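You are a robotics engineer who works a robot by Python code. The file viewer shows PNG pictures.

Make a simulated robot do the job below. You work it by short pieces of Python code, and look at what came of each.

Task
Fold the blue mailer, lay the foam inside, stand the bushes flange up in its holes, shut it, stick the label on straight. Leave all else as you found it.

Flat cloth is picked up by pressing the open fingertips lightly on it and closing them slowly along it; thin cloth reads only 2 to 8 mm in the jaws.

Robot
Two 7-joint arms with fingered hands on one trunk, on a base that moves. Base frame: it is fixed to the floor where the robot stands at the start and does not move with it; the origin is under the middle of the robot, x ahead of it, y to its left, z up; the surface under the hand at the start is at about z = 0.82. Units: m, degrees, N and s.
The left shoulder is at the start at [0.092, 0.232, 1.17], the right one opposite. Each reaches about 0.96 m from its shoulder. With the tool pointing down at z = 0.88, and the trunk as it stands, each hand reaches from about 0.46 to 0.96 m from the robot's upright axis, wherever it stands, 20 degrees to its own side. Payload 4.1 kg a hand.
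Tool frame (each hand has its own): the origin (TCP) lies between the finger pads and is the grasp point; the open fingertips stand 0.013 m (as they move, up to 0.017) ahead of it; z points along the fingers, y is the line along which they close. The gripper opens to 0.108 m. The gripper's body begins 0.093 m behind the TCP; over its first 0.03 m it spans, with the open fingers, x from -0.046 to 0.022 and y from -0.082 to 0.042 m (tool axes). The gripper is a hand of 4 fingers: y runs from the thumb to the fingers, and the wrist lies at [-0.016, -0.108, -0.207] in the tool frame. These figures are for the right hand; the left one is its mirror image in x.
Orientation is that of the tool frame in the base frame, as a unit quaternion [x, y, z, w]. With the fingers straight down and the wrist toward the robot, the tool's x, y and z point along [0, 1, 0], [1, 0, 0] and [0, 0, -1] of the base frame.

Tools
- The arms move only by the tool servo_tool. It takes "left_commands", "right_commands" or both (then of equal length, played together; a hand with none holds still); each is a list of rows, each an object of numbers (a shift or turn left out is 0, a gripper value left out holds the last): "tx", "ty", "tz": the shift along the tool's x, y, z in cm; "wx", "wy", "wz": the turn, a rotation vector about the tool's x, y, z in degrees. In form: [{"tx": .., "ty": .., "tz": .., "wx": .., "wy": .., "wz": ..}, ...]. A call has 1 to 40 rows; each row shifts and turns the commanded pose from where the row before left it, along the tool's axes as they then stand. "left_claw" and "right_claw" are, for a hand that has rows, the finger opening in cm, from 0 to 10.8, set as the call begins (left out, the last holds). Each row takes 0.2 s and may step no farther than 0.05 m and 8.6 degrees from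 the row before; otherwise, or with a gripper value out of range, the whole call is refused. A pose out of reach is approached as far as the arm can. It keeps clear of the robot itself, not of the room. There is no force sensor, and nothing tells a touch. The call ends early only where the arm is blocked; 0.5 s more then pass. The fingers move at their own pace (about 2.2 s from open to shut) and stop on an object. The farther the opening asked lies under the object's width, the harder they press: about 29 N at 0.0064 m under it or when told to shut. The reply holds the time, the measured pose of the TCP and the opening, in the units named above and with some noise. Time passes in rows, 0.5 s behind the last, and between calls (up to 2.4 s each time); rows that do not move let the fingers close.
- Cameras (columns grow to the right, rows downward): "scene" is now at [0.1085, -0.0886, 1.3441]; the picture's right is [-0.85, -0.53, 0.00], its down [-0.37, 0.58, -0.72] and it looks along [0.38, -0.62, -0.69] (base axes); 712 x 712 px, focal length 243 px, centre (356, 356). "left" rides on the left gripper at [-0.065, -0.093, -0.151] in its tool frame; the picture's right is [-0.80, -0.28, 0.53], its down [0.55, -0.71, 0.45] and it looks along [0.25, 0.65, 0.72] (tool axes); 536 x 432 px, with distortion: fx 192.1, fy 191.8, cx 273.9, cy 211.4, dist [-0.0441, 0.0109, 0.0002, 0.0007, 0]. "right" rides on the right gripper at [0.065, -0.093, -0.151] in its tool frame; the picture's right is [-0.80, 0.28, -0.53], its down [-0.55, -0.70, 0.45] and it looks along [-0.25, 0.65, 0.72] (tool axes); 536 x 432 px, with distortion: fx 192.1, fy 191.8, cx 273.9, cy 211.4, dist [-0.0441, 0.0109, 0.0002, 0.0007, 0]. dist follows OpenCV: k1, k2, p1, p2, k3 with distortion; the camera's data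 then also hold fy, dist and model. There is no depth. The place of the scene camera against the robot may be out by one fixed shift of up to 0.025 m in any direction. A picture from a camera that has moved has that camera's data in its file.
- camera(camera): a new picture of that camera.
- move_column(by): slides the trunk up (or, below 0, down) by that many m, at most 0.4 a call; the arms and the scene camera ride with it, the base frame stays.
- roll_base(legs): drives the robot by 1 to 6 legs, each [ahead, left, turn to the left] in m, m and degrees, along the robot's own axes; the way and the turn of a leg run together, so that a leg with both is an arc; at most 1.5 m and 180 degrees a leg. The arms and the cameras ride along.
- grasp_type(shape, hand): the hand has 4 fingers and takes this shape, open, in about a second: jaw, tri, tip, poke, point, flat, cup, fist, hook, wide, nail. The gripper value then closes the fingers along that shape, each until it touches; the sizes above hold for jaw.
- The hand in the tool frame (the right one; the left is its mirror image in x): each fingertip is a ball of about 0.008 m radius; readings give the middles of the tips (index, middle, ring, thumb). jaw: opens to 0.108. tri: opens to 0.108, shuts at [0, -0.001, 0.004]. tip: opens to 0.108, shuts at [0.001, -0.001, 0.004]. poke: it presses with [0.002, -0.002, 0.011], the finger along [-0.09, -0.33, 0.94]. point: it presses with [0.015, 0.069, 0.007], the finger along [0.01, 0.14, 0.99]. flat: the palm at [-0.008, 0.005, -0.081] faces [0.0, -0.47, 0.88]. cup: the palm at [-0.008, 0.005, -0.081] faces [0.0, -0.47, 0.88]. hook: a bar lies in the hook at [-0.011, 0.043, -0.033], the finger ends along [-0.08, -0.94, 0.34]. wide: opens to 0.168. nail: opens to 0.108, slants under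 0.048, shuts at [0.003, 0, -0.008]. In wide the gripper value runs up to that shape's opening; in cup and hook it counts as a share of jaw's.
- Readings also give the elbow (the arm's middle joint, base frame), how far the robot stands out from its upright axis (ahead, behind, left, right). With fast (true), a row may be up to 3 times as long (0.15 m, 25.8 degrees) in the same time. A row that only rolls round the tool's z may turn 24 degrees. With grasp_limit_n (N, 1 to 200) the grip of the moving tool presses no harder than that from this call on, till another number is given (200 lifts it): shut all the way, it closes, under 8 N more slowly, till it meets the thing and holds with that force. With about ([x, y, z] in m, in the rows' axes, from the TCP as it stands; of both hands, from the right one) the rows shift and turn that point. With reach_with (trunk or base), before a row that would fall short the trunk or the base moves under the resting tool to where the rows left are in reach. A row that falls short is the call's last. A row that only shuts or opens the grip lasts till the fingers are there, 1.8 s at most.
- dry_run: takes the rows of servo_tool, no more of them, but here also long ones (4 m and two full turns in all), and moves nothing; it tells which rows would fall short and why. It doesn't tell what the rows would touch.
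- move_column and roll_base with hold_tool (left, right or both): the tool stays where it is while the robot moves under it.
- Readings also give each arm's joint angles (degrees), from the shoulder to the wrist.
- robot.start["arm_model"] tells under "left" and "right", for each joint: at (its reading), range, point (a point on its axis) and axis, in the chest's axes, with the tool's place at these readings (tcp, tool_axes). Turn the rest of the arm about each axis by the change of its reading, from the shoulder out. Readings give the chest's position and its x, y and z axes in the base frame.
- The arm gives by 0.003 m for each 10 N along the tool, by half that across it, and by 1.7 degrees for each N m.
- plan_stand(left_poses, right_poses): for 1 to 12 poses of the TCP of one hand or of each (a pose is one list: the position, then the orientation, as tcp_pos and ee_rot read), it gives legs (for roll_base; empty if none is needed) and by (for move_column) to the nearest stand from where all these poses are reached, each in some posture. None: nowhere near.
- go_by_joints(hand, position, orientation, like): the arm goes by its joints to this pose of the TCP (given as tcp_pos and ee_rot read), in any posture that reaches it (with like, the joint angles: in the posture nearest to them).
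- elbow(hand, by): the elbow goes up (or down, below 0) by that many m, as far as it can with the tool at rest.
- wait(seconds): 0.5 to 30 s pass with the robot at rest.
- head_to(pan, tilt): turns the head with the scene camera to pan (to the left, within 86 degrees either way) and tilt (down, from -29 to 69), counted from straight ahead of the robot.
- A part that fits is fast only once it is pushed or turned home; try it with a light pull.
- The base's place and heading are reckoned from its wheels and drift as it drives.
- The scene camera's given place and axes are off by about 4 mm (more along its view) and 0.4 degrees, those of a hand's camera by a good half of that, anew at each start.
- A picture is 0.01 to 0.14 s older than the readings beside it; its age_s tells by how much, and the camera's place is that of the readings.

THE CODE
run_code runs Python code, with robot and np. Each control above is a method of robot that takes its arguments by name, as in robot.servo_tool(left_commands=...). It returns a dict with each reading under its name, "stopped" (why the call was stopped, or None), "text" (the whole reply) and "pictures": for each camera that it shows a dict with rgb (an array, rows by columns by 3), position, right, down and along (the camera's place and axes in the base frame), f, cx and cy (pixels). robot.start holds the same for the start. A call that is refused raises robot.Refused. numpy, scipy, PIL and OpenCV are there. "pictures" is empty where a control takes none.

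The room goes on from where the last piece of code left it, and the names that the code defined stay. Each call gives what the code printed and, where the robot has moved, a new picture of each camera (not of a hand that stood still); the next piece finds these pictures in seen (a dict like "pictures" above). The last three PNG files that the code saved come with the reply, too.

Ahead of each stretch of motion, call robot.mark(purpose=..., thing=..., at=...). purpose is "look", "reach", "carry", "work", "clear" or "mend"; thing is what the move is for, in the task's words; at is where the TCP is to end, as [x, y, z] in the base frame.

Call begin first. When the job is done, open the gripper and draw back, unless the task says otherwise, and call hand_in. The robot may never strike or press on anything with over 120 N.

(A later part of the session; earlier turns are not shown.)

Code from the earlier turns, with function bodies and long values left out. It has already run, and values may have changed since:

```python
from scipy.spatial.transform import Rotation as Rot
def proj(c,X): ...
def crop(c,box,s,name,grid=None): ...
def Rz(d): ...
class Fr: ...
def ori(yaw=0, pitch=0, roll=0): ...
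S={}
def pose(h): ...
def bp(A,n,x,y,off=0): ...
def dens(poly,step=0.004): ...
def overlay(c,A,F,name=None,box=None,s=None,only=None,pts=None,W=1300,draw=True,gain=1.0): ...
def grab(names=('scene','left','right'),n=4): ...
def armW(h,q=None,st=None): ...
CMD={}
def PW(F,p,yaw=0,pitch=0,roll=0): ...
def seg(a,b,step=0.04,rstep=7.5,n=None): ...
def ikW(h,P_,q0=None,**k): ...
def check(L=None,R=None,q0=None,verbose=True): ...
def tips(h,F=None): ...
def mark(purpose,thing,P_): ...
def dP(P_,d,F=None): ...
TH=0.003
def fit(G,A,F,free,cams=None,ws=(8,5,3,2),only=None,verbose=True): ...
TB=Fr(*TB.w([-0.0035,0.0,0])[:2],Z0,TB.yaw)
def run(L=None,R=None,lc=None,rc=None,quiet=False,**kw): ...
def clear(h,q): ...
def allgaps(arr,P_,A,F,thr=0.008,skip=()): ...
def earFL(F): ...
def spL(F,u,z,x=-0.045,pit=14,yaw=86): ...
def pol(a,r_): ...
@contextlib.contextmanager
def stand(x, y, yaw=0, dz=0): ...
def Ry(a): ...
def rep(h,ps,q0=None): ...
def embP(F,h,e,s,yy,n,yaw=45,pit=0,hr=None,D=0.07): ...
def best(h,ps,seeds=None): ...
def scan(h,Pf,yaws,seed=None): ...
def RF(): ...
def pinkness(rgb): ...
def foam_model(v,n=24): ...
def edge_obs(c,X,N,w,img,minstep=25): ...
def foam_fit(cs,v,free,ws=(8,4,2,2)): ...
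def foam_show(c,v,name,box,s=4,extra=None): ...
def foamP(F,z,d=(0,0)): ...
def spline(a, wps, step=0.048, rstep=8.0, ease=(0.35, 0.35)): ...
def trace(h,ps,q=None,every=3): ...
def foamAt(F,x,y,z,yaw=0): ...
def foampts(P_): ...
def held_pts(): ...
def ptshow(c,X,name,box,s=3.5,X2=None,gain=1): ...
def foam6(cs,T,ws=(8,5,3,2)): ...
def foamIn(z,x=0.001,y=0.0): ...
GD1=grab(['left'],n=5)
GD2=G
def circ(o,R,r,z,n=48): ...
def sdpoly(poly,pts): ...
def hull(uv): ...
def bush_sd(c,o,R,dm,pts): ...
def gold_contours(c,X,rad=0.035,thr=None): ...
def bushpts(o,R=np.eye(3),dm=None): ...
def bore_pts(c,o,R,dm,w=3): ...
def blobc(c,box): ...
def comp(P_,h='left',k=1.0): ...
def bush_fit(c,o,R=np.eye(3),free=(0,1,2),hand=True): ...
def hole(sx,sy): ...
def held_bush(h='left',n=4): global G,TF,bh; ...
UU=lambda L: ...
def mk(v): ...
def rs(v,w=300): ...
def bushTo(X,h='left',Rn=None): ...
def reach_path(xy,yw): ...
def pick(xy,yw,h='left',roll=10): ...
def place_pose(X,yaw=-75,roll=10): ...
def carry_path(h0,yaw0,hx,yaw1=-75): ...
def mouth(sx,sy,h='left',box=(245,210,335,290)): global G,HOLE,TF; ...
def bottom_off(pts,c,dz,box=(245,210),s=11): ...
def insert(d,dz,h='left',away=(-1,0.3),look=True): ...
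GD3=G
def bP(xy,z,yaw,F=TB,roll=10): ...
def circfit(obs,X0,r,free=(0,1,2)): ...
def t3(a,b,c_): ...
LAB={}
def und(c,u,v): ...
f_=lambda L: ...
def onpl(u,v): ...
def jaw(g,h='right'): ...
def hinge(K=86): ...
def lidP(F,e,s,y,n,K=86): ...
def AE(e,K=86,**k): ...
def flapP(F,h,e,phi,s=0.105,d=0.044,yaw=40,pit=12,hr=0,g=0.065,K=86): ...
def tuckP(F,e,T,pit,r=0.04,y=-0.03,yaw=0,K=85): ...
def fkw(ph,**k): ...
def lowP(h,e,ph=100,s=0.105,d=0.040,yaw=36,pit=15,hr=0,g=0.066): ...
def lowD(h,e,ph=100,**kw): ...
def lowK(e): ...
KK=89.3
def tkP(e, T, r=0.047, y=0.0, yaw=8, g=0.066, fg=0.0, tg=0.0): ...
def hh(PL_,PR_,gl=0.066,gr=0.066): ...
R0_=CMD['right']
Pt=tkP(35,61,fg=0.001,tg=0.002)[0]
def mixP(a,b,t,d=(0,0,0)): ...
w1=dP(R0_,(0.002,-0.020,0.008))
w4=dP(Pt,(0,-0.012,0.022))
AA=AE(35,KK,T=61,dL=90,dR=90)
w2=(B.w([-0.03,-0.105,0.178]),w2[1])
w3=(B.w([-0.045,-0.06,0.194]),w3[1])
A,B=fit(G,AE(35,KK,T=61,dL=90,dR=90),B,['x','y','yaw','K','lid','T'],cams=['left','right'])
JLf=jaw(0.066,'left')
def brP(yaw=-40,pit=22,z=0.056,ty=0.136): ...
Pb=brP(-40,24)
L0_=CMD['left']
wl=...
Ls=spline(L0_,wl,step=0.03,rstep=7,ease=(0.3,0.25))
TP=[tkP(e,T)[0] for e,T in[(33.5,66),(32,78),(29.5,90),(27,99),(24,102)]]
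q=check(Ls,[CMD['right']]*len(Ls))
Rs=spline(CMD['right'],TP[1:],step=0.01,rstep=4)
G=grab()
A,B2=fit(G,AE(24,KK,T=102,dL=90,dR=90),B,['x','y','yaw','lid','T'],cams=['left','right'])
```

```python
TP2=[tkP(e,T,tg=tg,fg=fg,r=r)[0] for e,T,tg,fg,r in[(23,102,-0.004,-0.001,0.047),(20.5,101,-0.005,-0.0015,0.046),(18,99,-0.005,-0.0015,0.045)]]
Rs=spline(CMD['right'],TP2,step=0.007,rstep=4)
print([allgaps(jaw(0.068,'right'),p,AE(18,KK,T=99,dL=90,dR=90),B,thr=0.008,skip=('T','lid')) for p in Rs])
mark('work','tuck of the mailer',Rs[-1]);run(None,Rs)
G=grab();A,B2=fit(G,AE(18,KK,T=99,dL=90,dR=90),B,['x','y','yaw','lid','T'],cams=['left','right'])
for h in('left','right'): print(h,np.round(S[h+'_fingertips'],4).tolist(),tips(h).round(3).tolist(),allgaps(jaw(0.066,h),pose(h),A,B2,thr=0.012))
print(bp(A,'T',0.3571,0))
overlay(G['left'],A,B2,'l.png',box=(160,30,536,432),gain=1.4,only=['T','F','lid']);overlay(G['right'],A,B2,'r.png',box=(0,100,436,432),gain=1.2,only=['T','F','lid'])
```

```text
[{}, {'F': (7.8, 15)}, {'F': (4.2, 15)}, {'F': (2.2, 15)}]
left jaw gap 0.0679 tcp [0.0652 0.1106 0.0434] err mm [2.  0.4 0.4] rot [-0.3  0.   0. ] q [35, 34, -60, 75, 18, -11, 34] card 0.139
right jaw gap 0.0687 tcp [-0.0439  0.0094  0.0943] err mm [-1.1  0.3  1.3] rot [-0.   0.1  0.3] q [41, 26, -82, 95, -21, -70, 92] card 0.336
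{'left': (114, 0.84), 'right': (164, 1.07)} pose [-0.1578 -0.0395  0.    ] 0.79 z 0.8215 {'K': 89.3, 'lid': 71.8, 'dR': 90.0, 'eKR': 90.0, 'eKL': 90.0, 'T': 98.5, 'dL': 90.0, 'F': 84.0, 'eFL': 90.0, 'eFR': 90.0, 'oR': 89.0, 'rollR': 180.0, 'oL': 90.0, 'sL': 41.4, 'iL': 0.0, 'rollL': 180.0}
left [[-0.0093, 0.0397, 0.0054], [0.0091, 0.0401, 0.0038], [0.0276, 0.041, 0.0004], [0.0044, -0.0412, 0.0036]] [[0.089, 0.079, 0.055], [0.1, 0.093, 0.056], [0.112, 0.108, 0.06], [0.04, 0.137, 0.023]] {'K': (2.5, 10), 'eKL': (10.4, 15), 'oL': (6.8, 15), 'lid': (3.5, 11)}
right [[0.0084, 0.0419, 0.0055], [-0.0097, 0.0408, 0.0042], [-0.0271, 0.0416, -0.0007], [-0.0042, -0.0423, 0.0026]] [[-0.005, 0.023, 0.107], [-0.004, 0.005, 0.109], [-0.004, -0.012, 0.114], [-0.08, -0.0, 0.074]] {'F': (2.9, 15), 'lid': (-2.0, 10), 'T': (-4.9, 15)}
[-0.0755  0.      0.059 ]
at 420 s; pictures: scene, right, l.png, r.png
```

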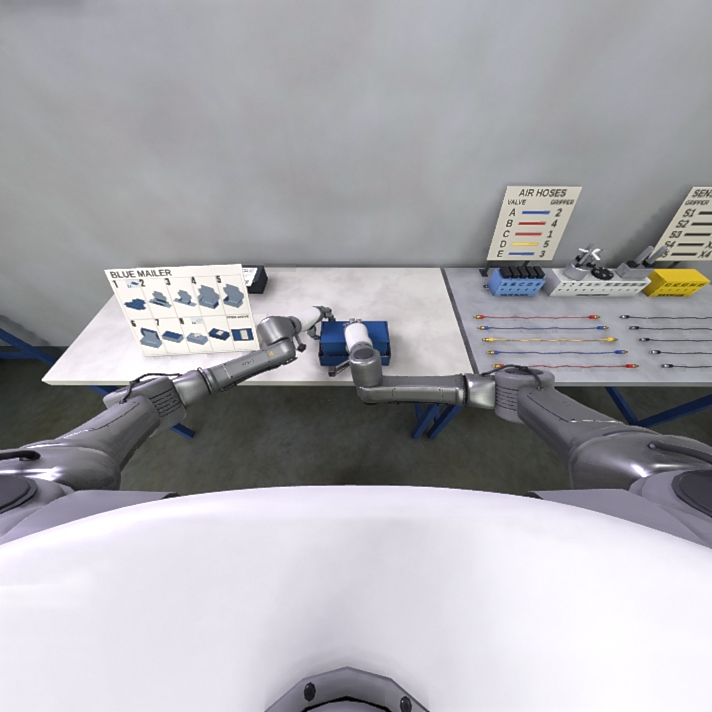

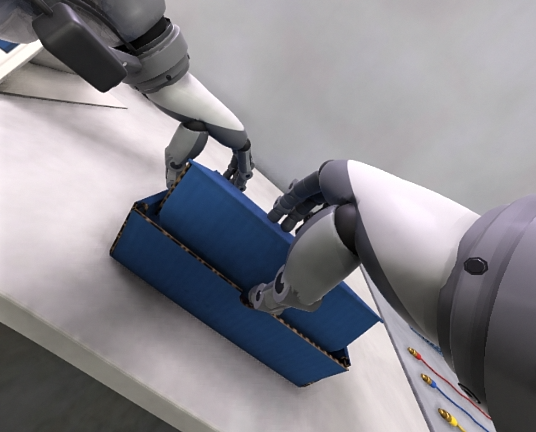

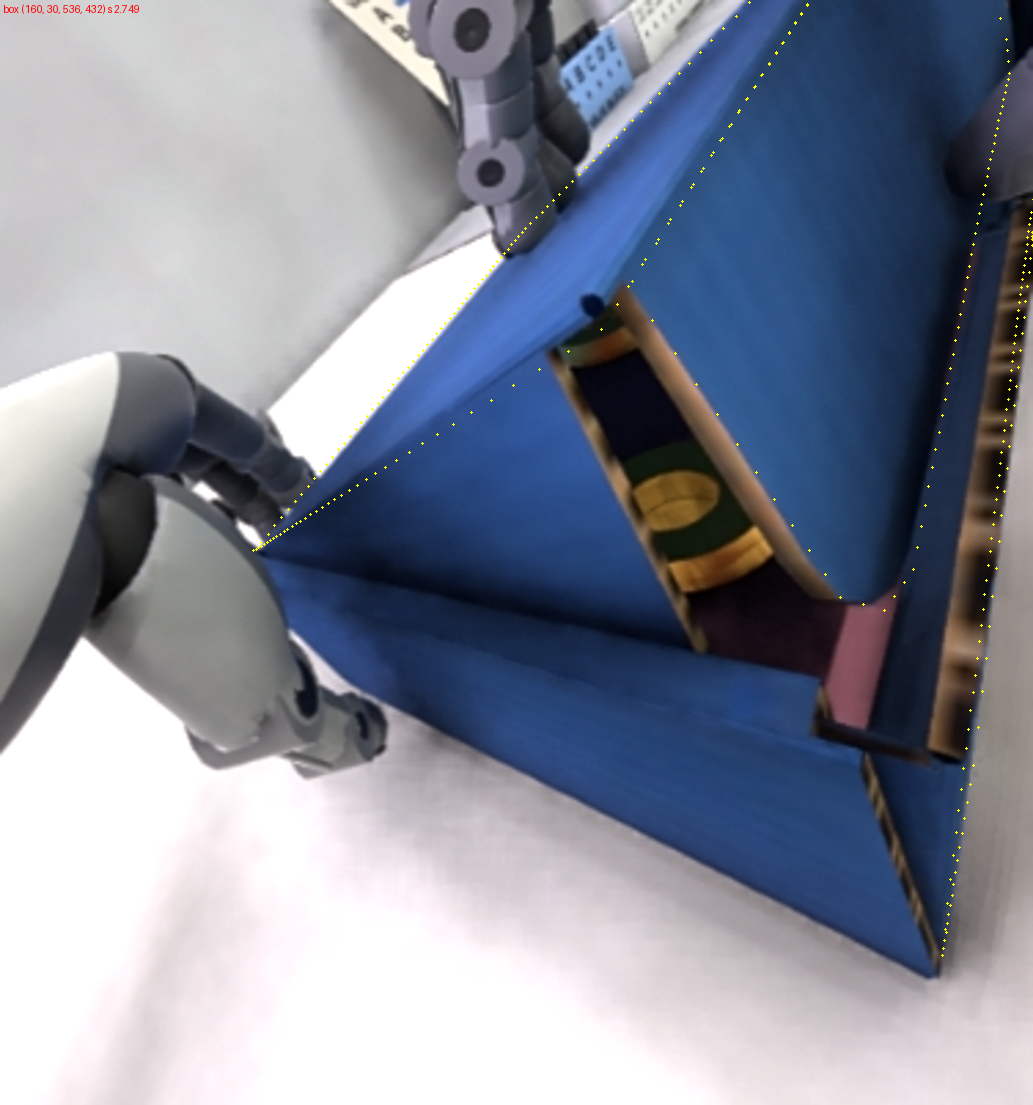

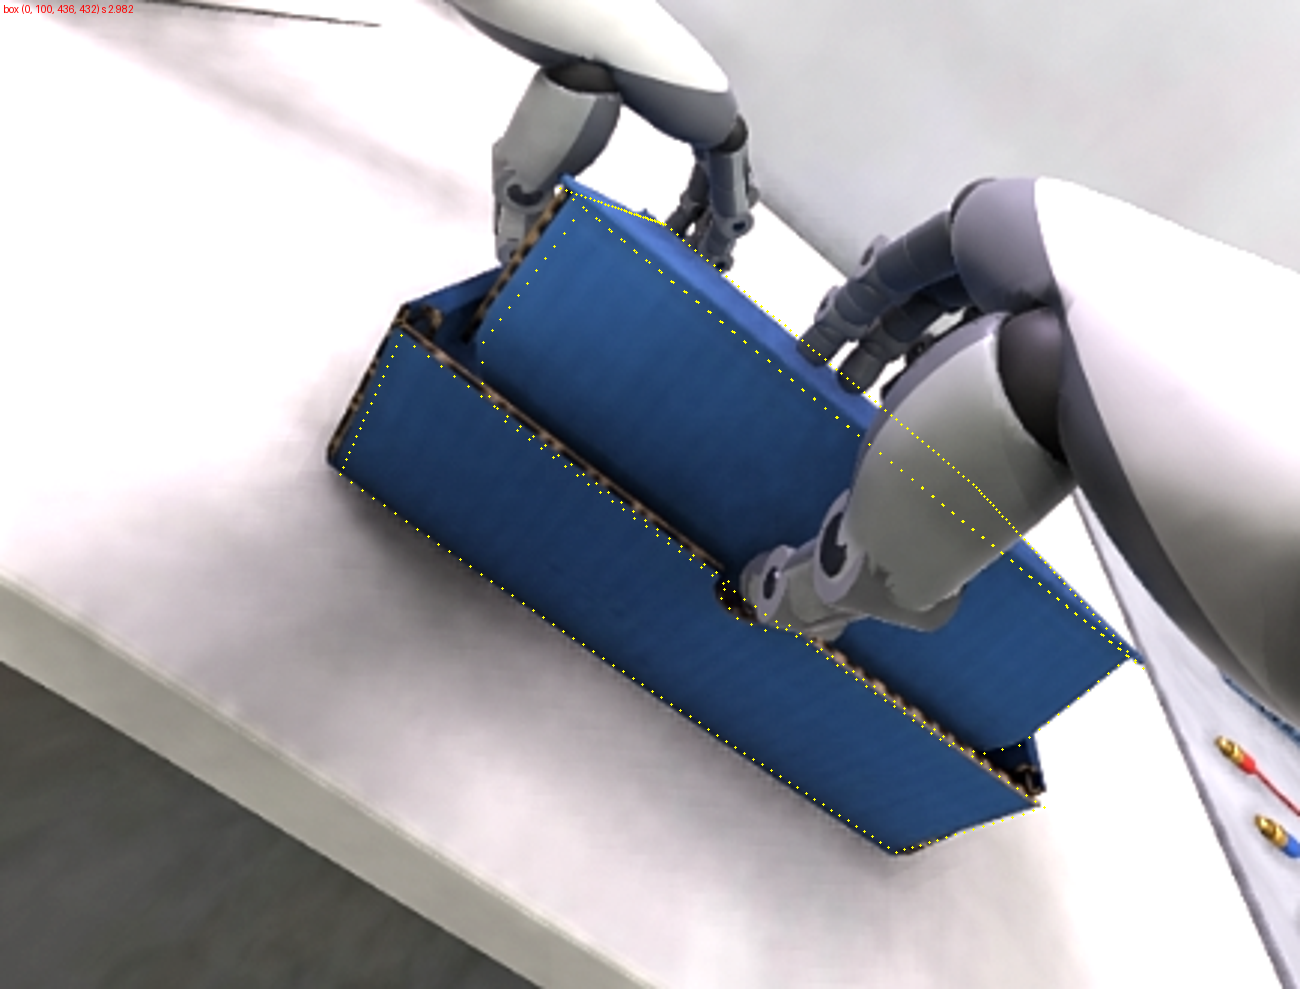

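```python
JRf=jaw(0.066,'right')
def prP(e,pit,s=0.09,y=0.022,yaw=8,fg=-0.0015):
    R=B.R@Ry(-pit)@ori(yaw);return B.w(lidP(B,e,s,y,0.0095+fg,KK))-R@JRf[10,:3],R
W=[prP(17,22,0.091),prP(13,13,0.093),prP(8,4,0.095),prP(3,-2,0.096),prP(-0.7,-4,0.096)]
for (e,T),p in zip([(17,93),(13,91),(8,88),(3,87),(-0.7,88)],W): print(e,allgaps(JRf,p,AE(e,KK,T=T,dL=90,dR=90),B,thr=0.01),B.l(p[0]+p[1]@JRf[15,:3]).round(3))
Rs=spline(CMD['right'],W,step=0.01,rstep=4.5);check([CMD['left']]*len(Rs),Rs)
```

```text
17 {'F': (2.2, 15), 'lid': (-1.6, 10), 'T': (-4.7, 15)} [-0.081 -0.002  0.077]
13 {'F': (7.8, 15), 'lid': (-1.6, 10), 'T': (5.0, 15)} [-0.089 -0.002  0.084]
8 {'lid': (-1.6, 10)} [-0.095 -0.002  0.088]
3 {'lid': (-1.6, 10)} [-0.097 -0.002  0.088]
-0.7 {'lid': (-2.0, 0)} [-0.098 -0.002  0.085]
left n 9 err 0.000 margin 57 card 0.141 wall 0.420 table 0.097 q [ 35.  34. -60.  76.  19. -12.  34.]
right n 9 err 0.000 margin 40 card 0.329 wall 0.501 table 0.132 q [ 47.  25. -73.  98.  20. -75.  75.]
arm-arm 0.071 at 8
at 420 s; pictures: none, as the robot has not moved
```

```python
mark('work','lid of the mailer',Rs[-1]);run(None,Rs)
G=grab();A,B2=fit(G,AE(0,KK,T=88,dL=90,dR=90),B,['x','y','yaw','F','K'],cams=['left','right'])
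for h in('left','right'): print(h,np.round(S[h+'_fingertips'],4).tolist(),tips(h).round(4).tolist())
overlay(G['left'],A,B2,'l.png',box=(160,30,536,432),gain=1.4,only=['F','lid']);overlay(G['right'],A,B2,'r.png',box=(0,100,436,432),gain=1.2,only=['F','lid'])
```

```text
left jaw gap 0.0678 tcp [0.0654 0.1106 0.0433] err mm [2.2 0.4 0.3] rot [-0.3  0.   0. ] q [35, 34, -60, 76, 18, -11, 34] card 0.138
right jaw gap 0.0655 tcp [-0.0599  0.0086  0.086 ] err mm [-2.   1.2  1.3] rot [-0.3  0.2  0.2] q [48, 26, -75, 99, 20, -74, 77] card 0.330
{'left': (109, 0.53), 'right': (152, 0.73)} pose [-0.1549 -0.0396  0.    ] 0.54 z 0.8215 {'K': 95.8, 'lid': 90.7, 'dR': 90.0, 'eKR': 90.0, 'eKL': 90.0, 'T': 88.0, 'dL': 90.0, 'F': 82.2, 'eFL': 90.0, 'eFR': 90.0, 'oR': 89.0, 'rollR': 180.0, 'oL': 90.0, 'sL': 41.4, 'iL': 0.0, 'rollL': 180.0}
left [[-0.0093, 0.0397, 0.0054], [0.0091, 0.0401, 0.0038], [0.0276, 0.041, 0.0004], [0.0044, -0.0412, 0.0036]] [[0.0888, 0.0788, 0.0547], [0.1004, 0.0931, 0.0564], [0.1118, 0.1076, 0.0598], [0.0406, 0.1372, 0.023]]
right [[0.0079, 0.0402, 0.0041], [-0.0104, 0.0394, 0.004], [-0.0271, 0.0416, -0.0007], [-0.004, -0.0406, 0.0037]] [[-0.0215, 0.0219, 0.0794], [-0.0198, 0.0037, 0.0793], [-0.015, -0.0126, 0.0837], [-0.0997, -0.0009, 0.0849]]
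at 422 s; pictures: scene, right, l.png, r.png
```

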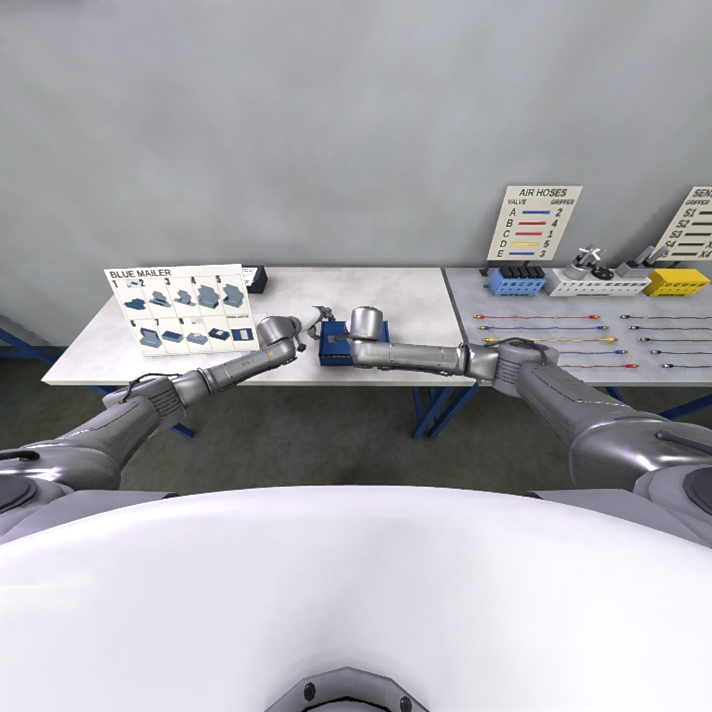

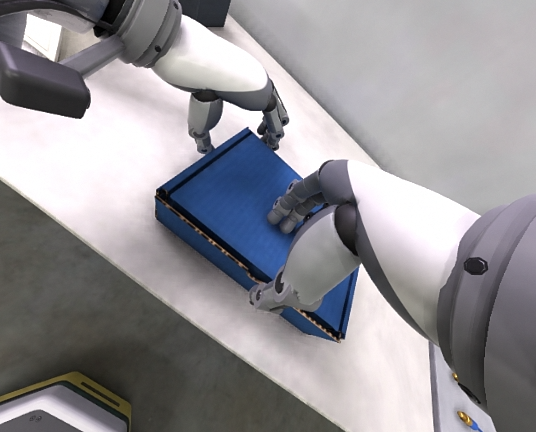

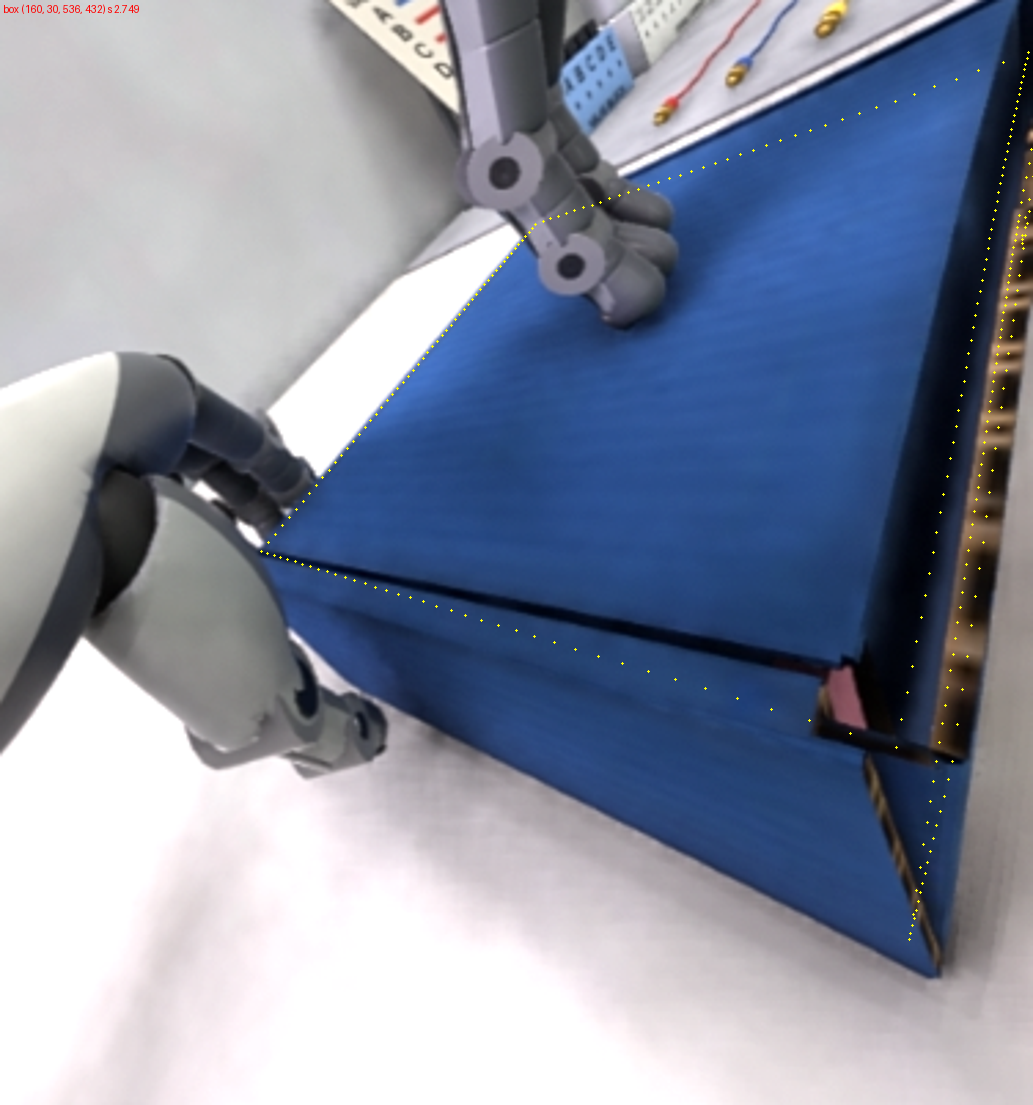

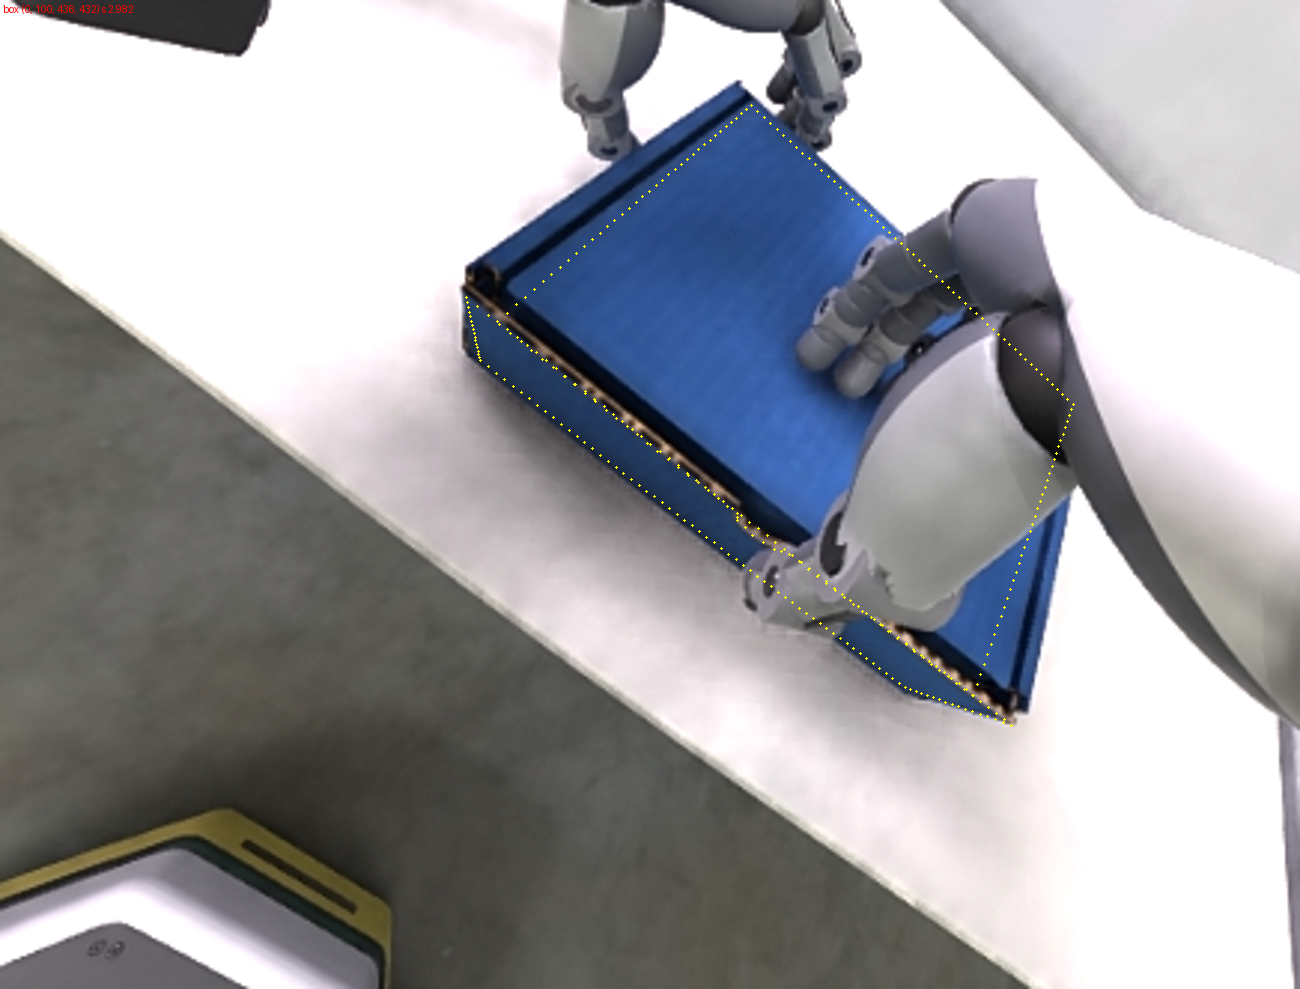

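```python
A=AE(0,KK,T=88,dL=90,dR=90,F=84)
A,B2=fit(G,A,B,['x','y','yaw'],cams=['left','right'])
def top_pts(A): 
    return np.array([bp(A,'lid',x,y,off=-TH) for x,y in[(0.1459,0.1101),(0.2955,0.1101),(0.2955,-0.1101),(0.1459,-0.1101)]])
print(top_pts(A))
e0=np.vstack([dens(B2.w(top_pts(A)))]);e2=dens(B2.w(top_pts(AE(2,KK))))
ptshow(G['left'],e0,'l.png',(300,100,536,380),4.5,X2=e2,gain=1.5);ptshow(G['right'],e0,'r.png',(140,110,370,360),4.5,X2=e2,gain=1.3)
```

```text
{'left': (118, 1.38), 'right': (125, 1.01)} pose [-0.1569 -0.0392  0.    ] 1.25 z 0.8215 {'K': 89.3, 'lid': 90.7, 'dR': 90.0, 'eKR': 90.0, 'eKL': 90.0, 'T': 88.0, 'dL': 90.0, 'F': 84.0, 'eFL': 90.0, 'eFR': 90.0, 'oR': 89.0, 'rollR': 180.0, 'oL': 90.0, 'sL': 41.4, 'iL': 0.0, 'rollL': 180.0}
[[ 0.0772  0.1101  0.0742]
 [-0.0724  0.1101  0.0742]
 [-0.0724 -0.1101  0.0742]
 [ 0.0772 -0.1101  0.0742]]
at 422 s; pictures: l.png, r.png
```

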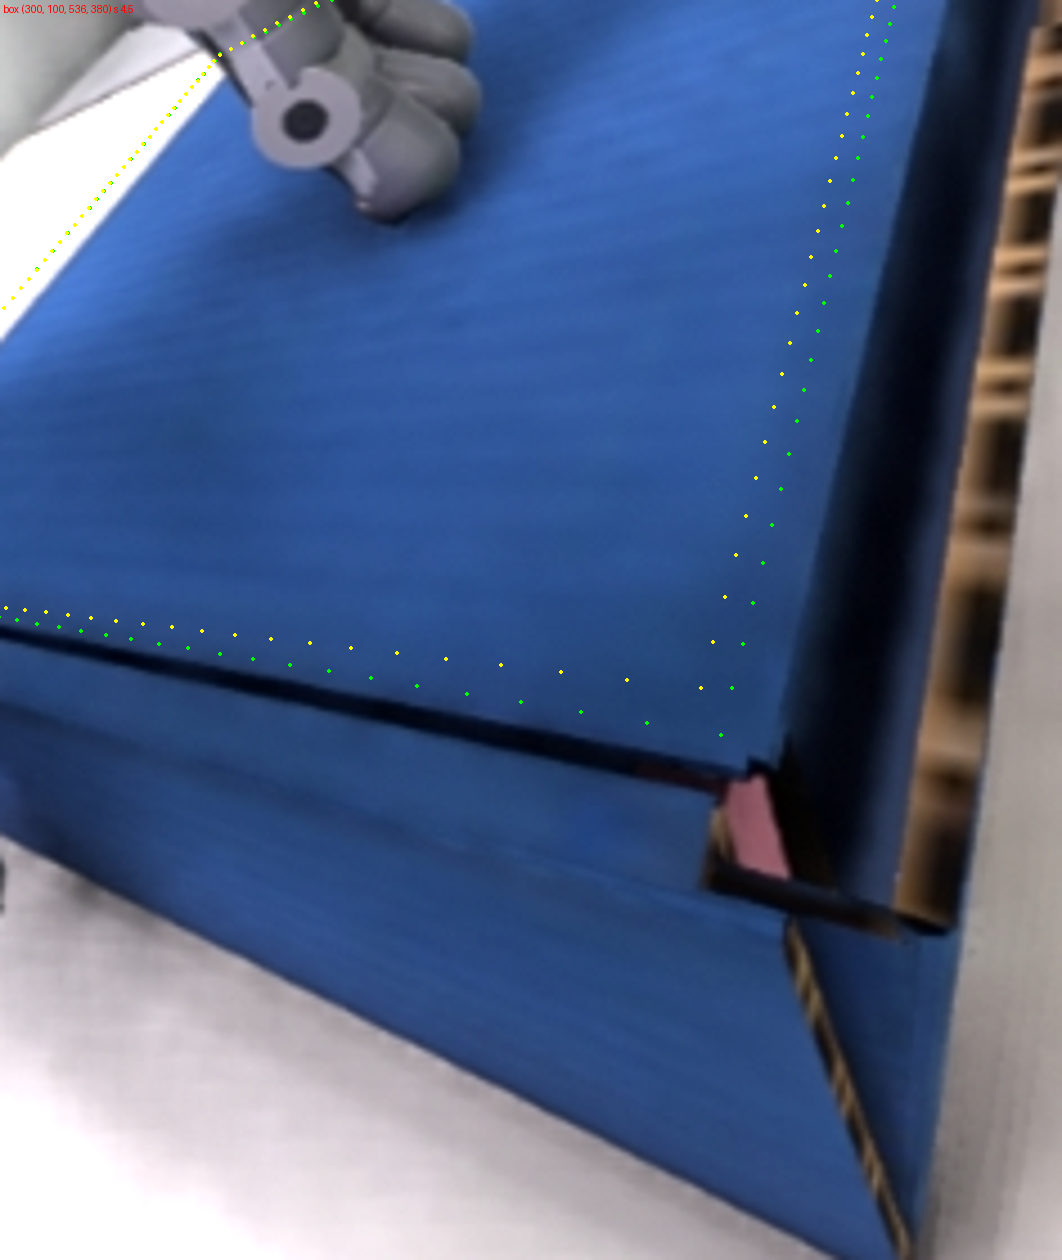

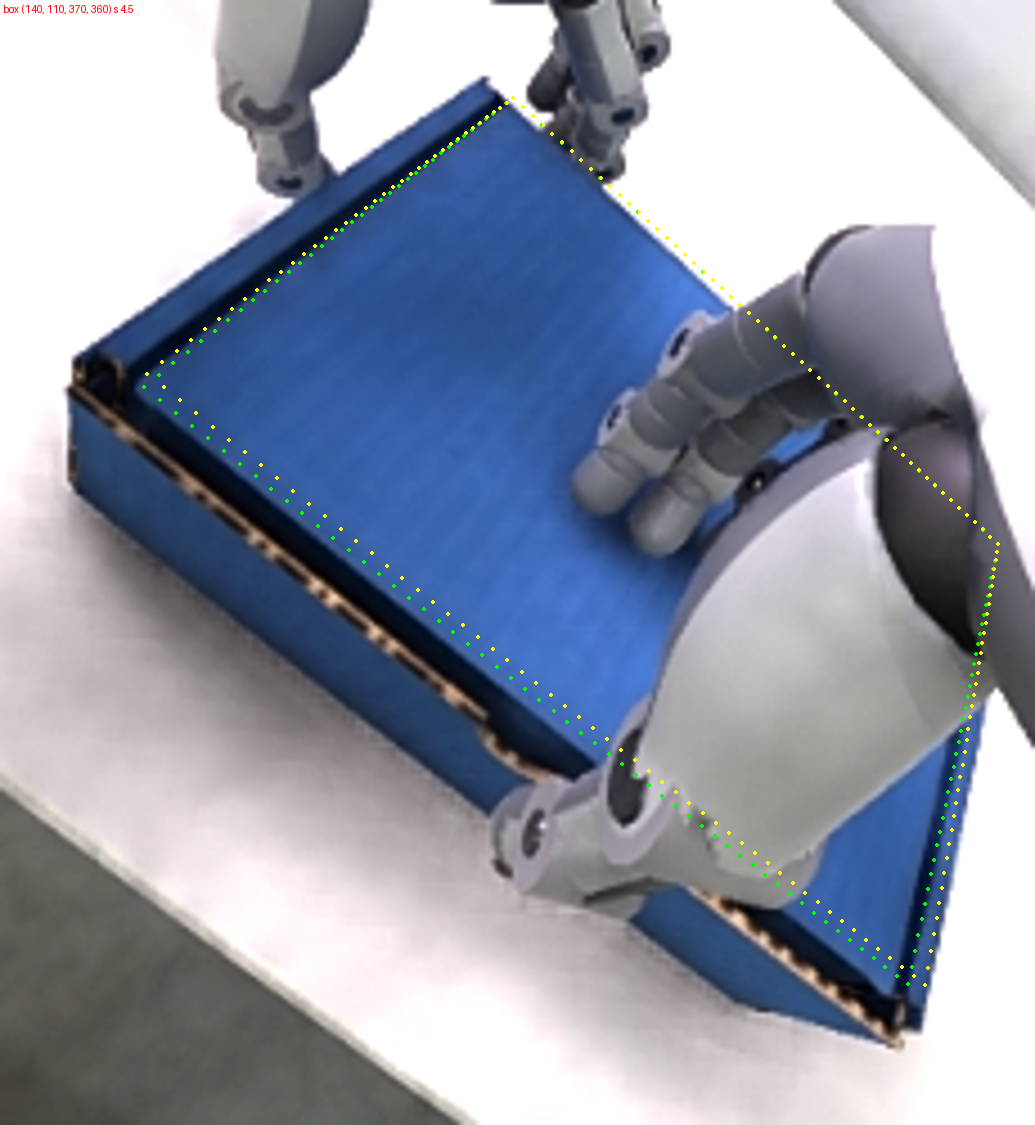

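```python
B=B2
print(type(GD1),[k for k in GD1] if isinstance(GD1,dict) else '');print(LAB)
for i,g in enumerate((GD1,GD2,GD3)):
    c=g['left'] if 'left' in g else g
    uv=proj(c,TB.w(np.array([[0.2,0.43,0.05]])))[0];print(uv,TB.l(c['position']).round(3))
    b=(int(max(0,uv[0]-55)),int(max(0,uv[1]-50)),int(min(536,uv[0]+55)),int(min(432,uv[1]+50)));crop(c,b,9,f'd{i}.png')
```

```text
<class 'dict'> ['left']
{'RL': (array([0.2405, 0.4647, 0.071 ]), [0.8, 0.3, 0.3]), 'RR': (array([0.237 , 0.3899, 0.0746]), [1.2, 0.4, 0.6]), 'FR': (array([0.1218, 0.3921, 0.0716]), [1.0, 0.4, 0.4]), 'FL': (array([0.1233, 0.4687, 0.0714]), [0.8, 0.4, 0.3]), 'peelL': (array([0.1489, 0.479 , 0.0674]), [1.0, 0.4, 0.5]), 'peelR': (array([0.146 , 0.3802, 0.0711]), [0.8, 0.5, 0.5]), 'bodyFL': (array([0.1573, 0.4889, 0.0702]), [1.9, 0.8, 0.6]), 'bodyRL': (array([0.2687, 0.4829, 0.0655]), [0.1, 0.1]), 'botFL': (array([ 0.1576,  0.4892, -0.0013]), [1.2, 0.6, 0.5])}
[367.2026 174.1203] [0.113 0.649 0.378]
[354.2293 106.2931] [0.14  0.677 0.246]
[267.0507 138.8395] [0.043 0.77  0.254]
at 422 s; pictures: d0.png, d1.png, d2.png
```

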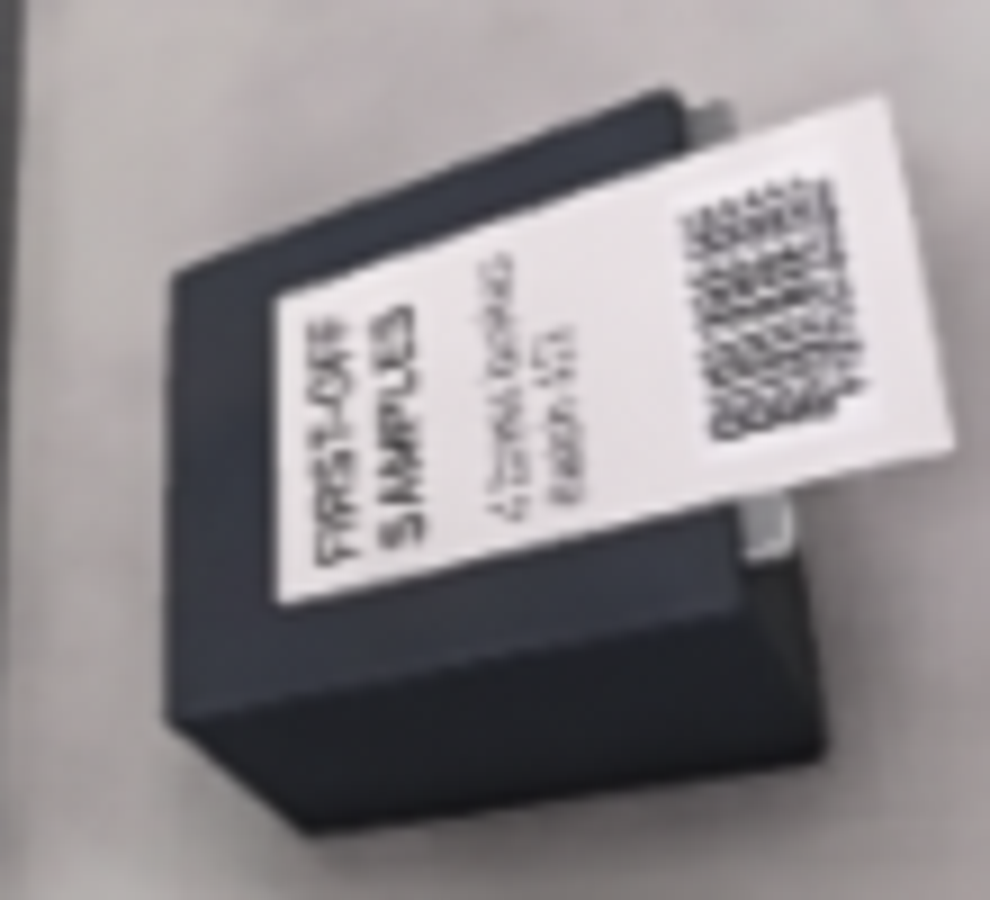

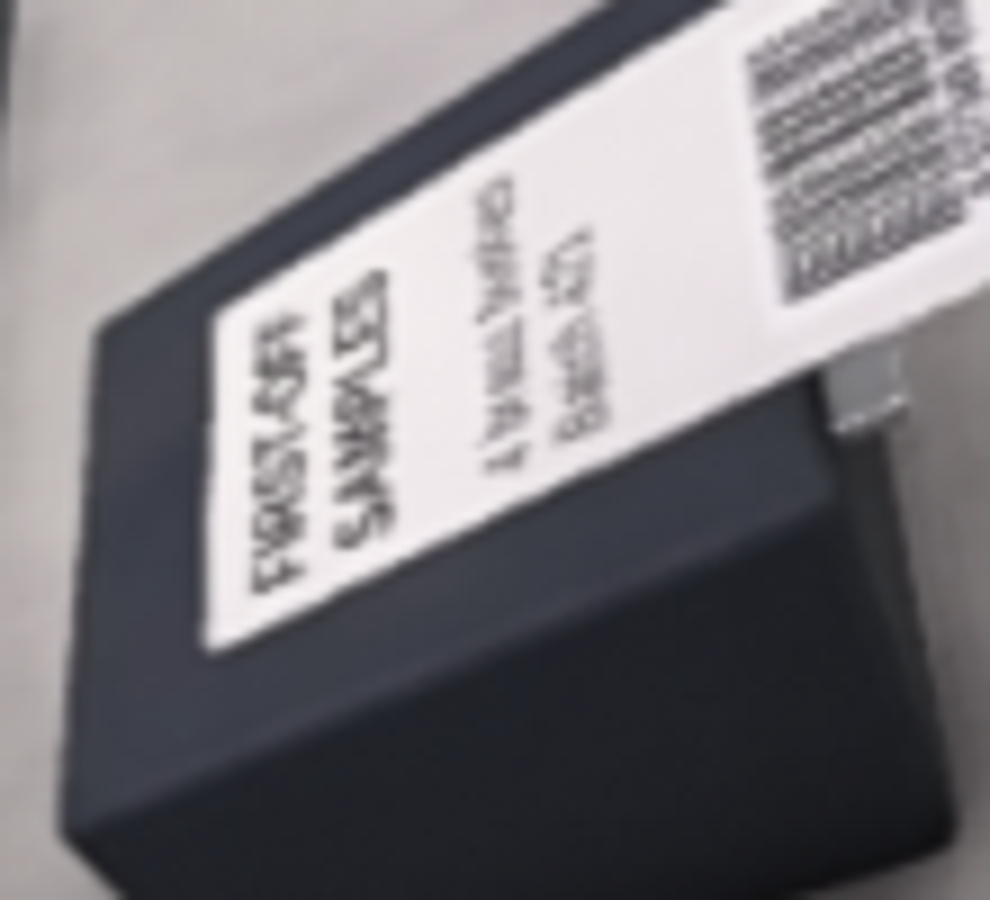

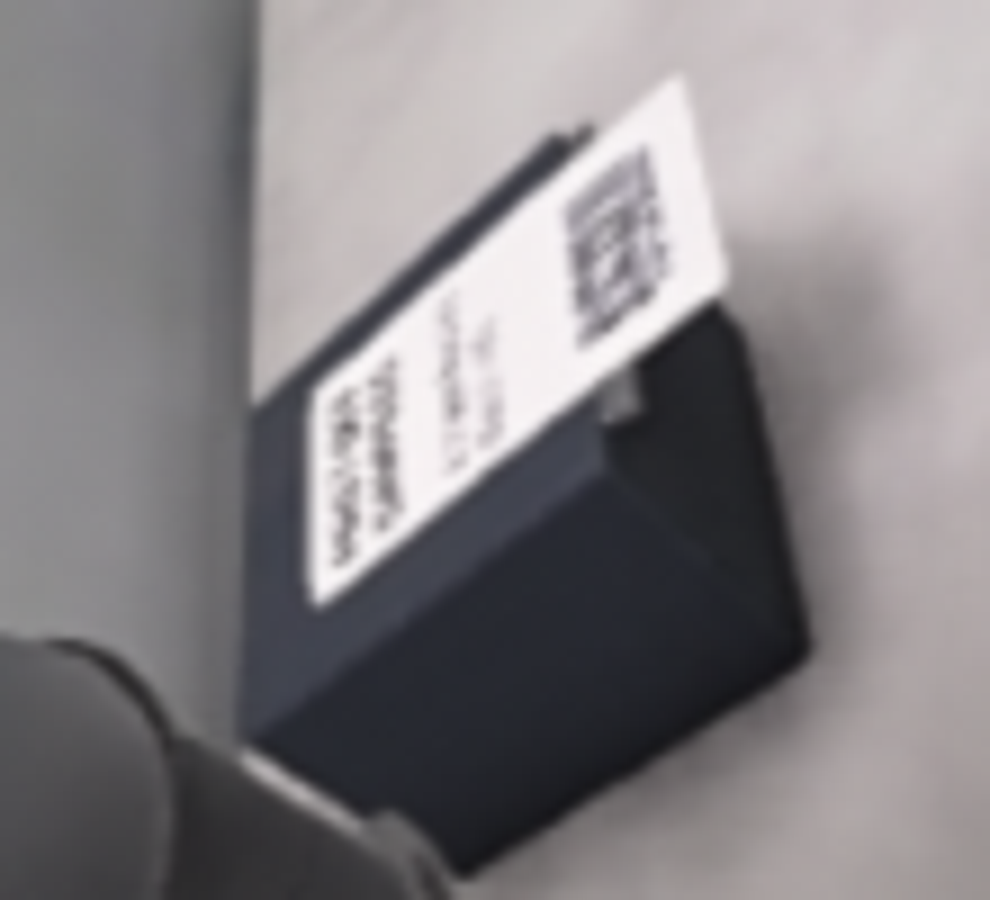

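```python
def upR(F,yaw,dip=0,bank=0):
    # palm up: z along heading yaw (dipped by dip), y down (thumb on top)
    return F.R@Rz(yaw)@Ry(dip)@np.array([[0,0,1.],[-1,0,0],[0,-1,0]])@Rot.from_euler('z',bank,degrees=True).as_matrix()
print(upR(Fr(0,0,0,0),0).round(2),np.linalg.det(upR(TB,0)))
seeds=[[40,30,-60,70,100,0,150],[40,30,-60,70,-100,0,-100],[40,20,-20,70,120,-30,100],[40,20,-20,70,0,30,-160],[40,20,-20,70,0,30,160],[50,30,-70,70,-140,40,-30],[50,30,-70,70,140,40,-30],[50,30,-70,70,-60,-40,-120]]
def sols(h,P_,seeds=seeds):
    out=[]
    for s in seeds:
        q,e,mg,_=ikW(h,P_,np.array(s,float),it=80,ctr=0.1)
        if e<0.002 and not any(np.abs(q-o[0]).max()<25 for o in out): out.append((q,mg,np.round(clear(h,q),3)))
    return out
for st in[(-0.62,0.15,10,-0.15),(-0.62,0.10,20,-0.15),(-0.62,0.2,0,-0.2)]:
  for yw in(60,70):
    with stand(*st):
        print(st,yw)
        for q,mg,c in sols('right',(TB.w([0.128,0.423,0.072]),upR(TB,yw))): print('   ',q.round(),int(mg),c)
```

```text
[[ 0.  0.  1.]
 [-1.  0.  0.]
 [ 0. -1.  0.]] 1.0000000000000004
(-0.62, 0.15, 10, -0.15) 60
    [ 101.   10. -129.   71.  163.   14.  151.] 1 [-0.028  0.232 -0.003]
    [  57.   16.  -51.   57. -116.   34.  -13.] 38 [ 0.033  0.232 -0.003]
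    [  73.   23.  -97.   74.   24.  -17. -112.] 45 [ 0.033  0.232 -0.003]
    [ 40. -17.  -7.  71.  18. -62. 153.] 6 [-0.027  0.232 -0.003]
(-0.62, 0.15, 10, -0.15) 70
    [  93.   17. -116.   70.  146.    2.  146.] 17 [ 0.003  0.206 -0.003]
    [ 56.  14. -49.  50. -97.  38. -40.] 37 [ 0.065  0.206 -0.003]
    [  79.   23. -108.   67.   21.    1. -106.] 38 [ 0.065  0.206 -0.003]
    [ 44.  -9. -12.  69.  34. -64. 147.] 14 [ 0.003  0.206 -0.003]
(-0.62, 0.1, 20, -0.15) 60
    [  53.   22.  -46.   62. -126.   37.   -3.] 38 [ 0.033  0.232 -0.003]
    [  68.   30.  -91.   78.   22.  -23. -112.] 53 [ 0.033  0.232 -0.003]
    [ 39. -17.   3.  74.  11. -63. 153.] 6 [-0.027  0.232 -0.003]
(-0.62, 0.1, 20, -0.15) 70
    [  94.   23. -122.   74.  154.    8.  146.] 10 [ 0.003  0.206 -0.003]
    [  53.   22.  -46.   56. -104.   36.  -29.] 45 [ 0.065  0.206 -0.003]
    [  74.   31. -102.   73.   22.   -7. -109.] 44 [ 0.065  0.206 -0.003]
    [ 41. -10.  -1.  73.  26. -67. 146.] 13 [ 0.003  0.206 -0.003]
(-0.62, 0.2, 0, -0.2) 60
    [ 105.    8. -124.   72.  158.    7.  152.] 6 [-0.028  0.232 -0.003]
    [  63.   11.  -53.   56. -109.   38.  -19.] 34 [ 0.033  0.232 -0.003]
    [  84.   18. -104.   75.   34.  -12. -114.] 41 [ 0.033  0.232 -0.003]
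    [ 45. -17. -15.  72.  24. -66. 156.] 6 [-0.027  0.232 -0.003]
(-0.62, 0.2, 0, -0.2) 70
    [  96.   14. -109.   70.  139.   -6.  149.] 23 [ 0.003  0.206 -0.003]
    [ 62.   9. -49.  48. -94.  43. -44.] 32 [ 0.065  0.206 -0.003]
    [  88.   17. -114.   66.   22.    8. -101.] 32 [ 0.065  0.206 -0.003]
    [ 50.  -8. -22.  69.  43. -65. 151.] 15 [ 0.003  0.206 -0.003]
at 422 s; pictures: none, as the robot has not moved
```

```python
print(S['stands out'],S['trunk travel left (down, up)'])
sd=[[70,30,-95,75,22,-15,-110]]
for st in[(-0.62,0.0,35,0),(-0.62,0.05,35,0),(-0.62,0.08,30,0),(-0.62,0.1,35,0),(-0.62,0.0,35,-0.1),(-0.62,0.05,30,-0.1),(-0.64,0.12,35,0),(-0.64,0.15,30,0)]:
  for yw in(68,):
    with stand(*st):
        for q,mg,c in sols('right',(TB.w([0.128,0.423,0.072]),upR(TB,yw)),sd): print(st,yw,q.round(),int(mg),c,'elbow',TB.l(armW('right',q)[2][3]).round(2))
def placeP(yw=68,th=20,F=None,z0=0.0735):
    F=F or B;far=np.array([0.058,-0.02,z0]);g=far+Ry(th)@np.array([-0.105,0,0]);R=F.R@Ry(th)@F.R.T@upR(F,yw);return F.w(g),R
print(B.l(placeP()[0]))
for st in[(-0.825,-0.035,0,0),(-0.80,-0.1,15,0),(-0.8,-0.15,25,0),(-0.78,-0.2,35,0),(-0.75,-0.1,20,0),(-0.7,-0.05,20,0),(-0.62,0.08,30,0)]:
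    with stand(*st):
        for q,mg,c in sols('right',placeP(),sd): print(st,q.round(),int(mg),c,'elbow',TB.l(armW('right',q)[2][3]).round(2))
        print('    left',best('left',[PW(B,[0.04,-0.01,0.085],-25,20)]))
```

```text
[0.79, 0.289, 0.488, 0.4] [-0.87, 0.07]
(-0.62, 0.0, 35, 0) 68 [ 53.  23. -86.  42.  -2.   0. -98.] 40 [ 0.059  0.213 -0.003] elbow [-0.12 -0.02  0.33]
(-0.62, 0.05, 35, 0) 68 [ 50.  31. -83.  54.  -7.  -3. -97.] 51 [ 0.059  0.213 -0.003] elbow [-0.1  -0.03  0.34]
(-0.62, 0.08, 30, 0) 68 [ 51.  28. -86.  52.  -7.  -1. -98.] 50 [ 0.059  0.213 -0.003] elbow [-0.11 -0.03  0.34]
(-0.62, 0.1, 35, 0) 68 [ 46.  38. -81.  62. -11.  -4. -96.] 59 [ 0.059  0.213 -0.003] elbow [-0.09 -0.03  0.34]
(-0.62, 0.0, 35, -0.1) 68 [  64.   35.  -94.   67.   12.  -12. -100.] 52 [ 0.059  0.213 -0.003] elbow [-0.06 -0.06  0.32]
(-0.62, 0.05, 30, -0.1) 68 [  64.   35.  -95.   69.   10.  -10. -100.] 51 [ 0.059  0.213 -0.003] elbow [-0.07 -0.05  0.32]
(-0.64, 0.12, 35, 0) 68 [ 45.  39. -79.  59. -11.   0. -96.] 57 [ 0.059  0.213 -0.003] elbow [-0.11 -0.02  0.34]
(-0.64, 0.15, 30, 0) 68 [ 47.  36. -82.  58. -11.   2. -98.] 55 [ 0.059  0.213 -0.003] elbow [-0.12 -0.02  0.34]
[-0.0407 -0.02    0.1094]
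(-0.825, -0.035, 0, 0) [  65.   44. -109.   82.   -6.   20.  -89.] 37 [0.378 0.501 0.052] elbow [-0.42 -0.46  0.45]
    left ('err 0.000 mg 43 card 0.298 wall 0.435 tab 0.141', array([ 36.,  20., -58.,  82.,  -4., -42.,  57.]))
(-0.8, -0.1, 15, 0) [  55.   58. -102.  100.   -0.    3.  -96.] 44 [0.378 0.501 0.052] elbow [-0.34 -0.5   0.44]
    left ('err 0.000 mg 36 card 0.298 wall 0.436 tab 0.141', array([ 40.,  13., -64.,  78.,   3., -37.,  48.]))
(-0.8, -0.15, 25, 0) [ 45.  64. -93. 105.  -1.  -3. -95.] 39 [0.378 0.501 0.052] elbow [-0.31 -0.52  0.43]
    left ('err 0.000 mg 30 card 0.299 wall 0.436 tab 0.141', array([ 45.,   7., -67.,  71.,  12., -31.,  39.]))
(-0.78, -0.2, 35, 0) [ 32.  68. -82. 110.  -7. -10. -90.] 33 [0.379 0.501 0.052] elbow [-0.27 -0.54  0.42]
    left ('err 0.000 mg 26 card 0.299 wall 0.436 tab 0.141', array([ 50.,   3., -72.,  67.,  22., -26.,  31.]))
(-0.75, -0.1, 20, 0) [ 43.  65. -95. 110.  -6.  -4. -96.] 33 [0.378 0.501 0.052] elbow [-0.3  -0.52  0.43]
    left ('err 0.000 mg 34 card 0.298 wall 0.436 tab 0.141', array([ 38.,  11., -67.,  84.,   0., -40.,  48.]))
(-0.7, -0.05, 20, 0) [ 32.  72. -90. 116. -17.  -4. -93.] 28 [0.378 0.501 0.052] elbow [-0.3  -0.52  0.43]
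    left ('err 0.000 mg 32 card 0.298 wall 0.436 tab 0.141', array([ 35.,   9., -72.,  89.,  -8., -47.,  53.]))
(-0.62, 0.08, 30, 0) [-40.  74. -26. 117. -40.  15. -92.] 25 [0.379 0.501 0.052] elbow [-0.38 -0.46  0.46]
    left ('err 0.000 mg 13 card 0.272 wall 0.436 tab 0.141', array([ 34., -10., -88.,  81., -16., -53.,  62.]))
at 422 s; pictures: none, as the robot has not moved
```

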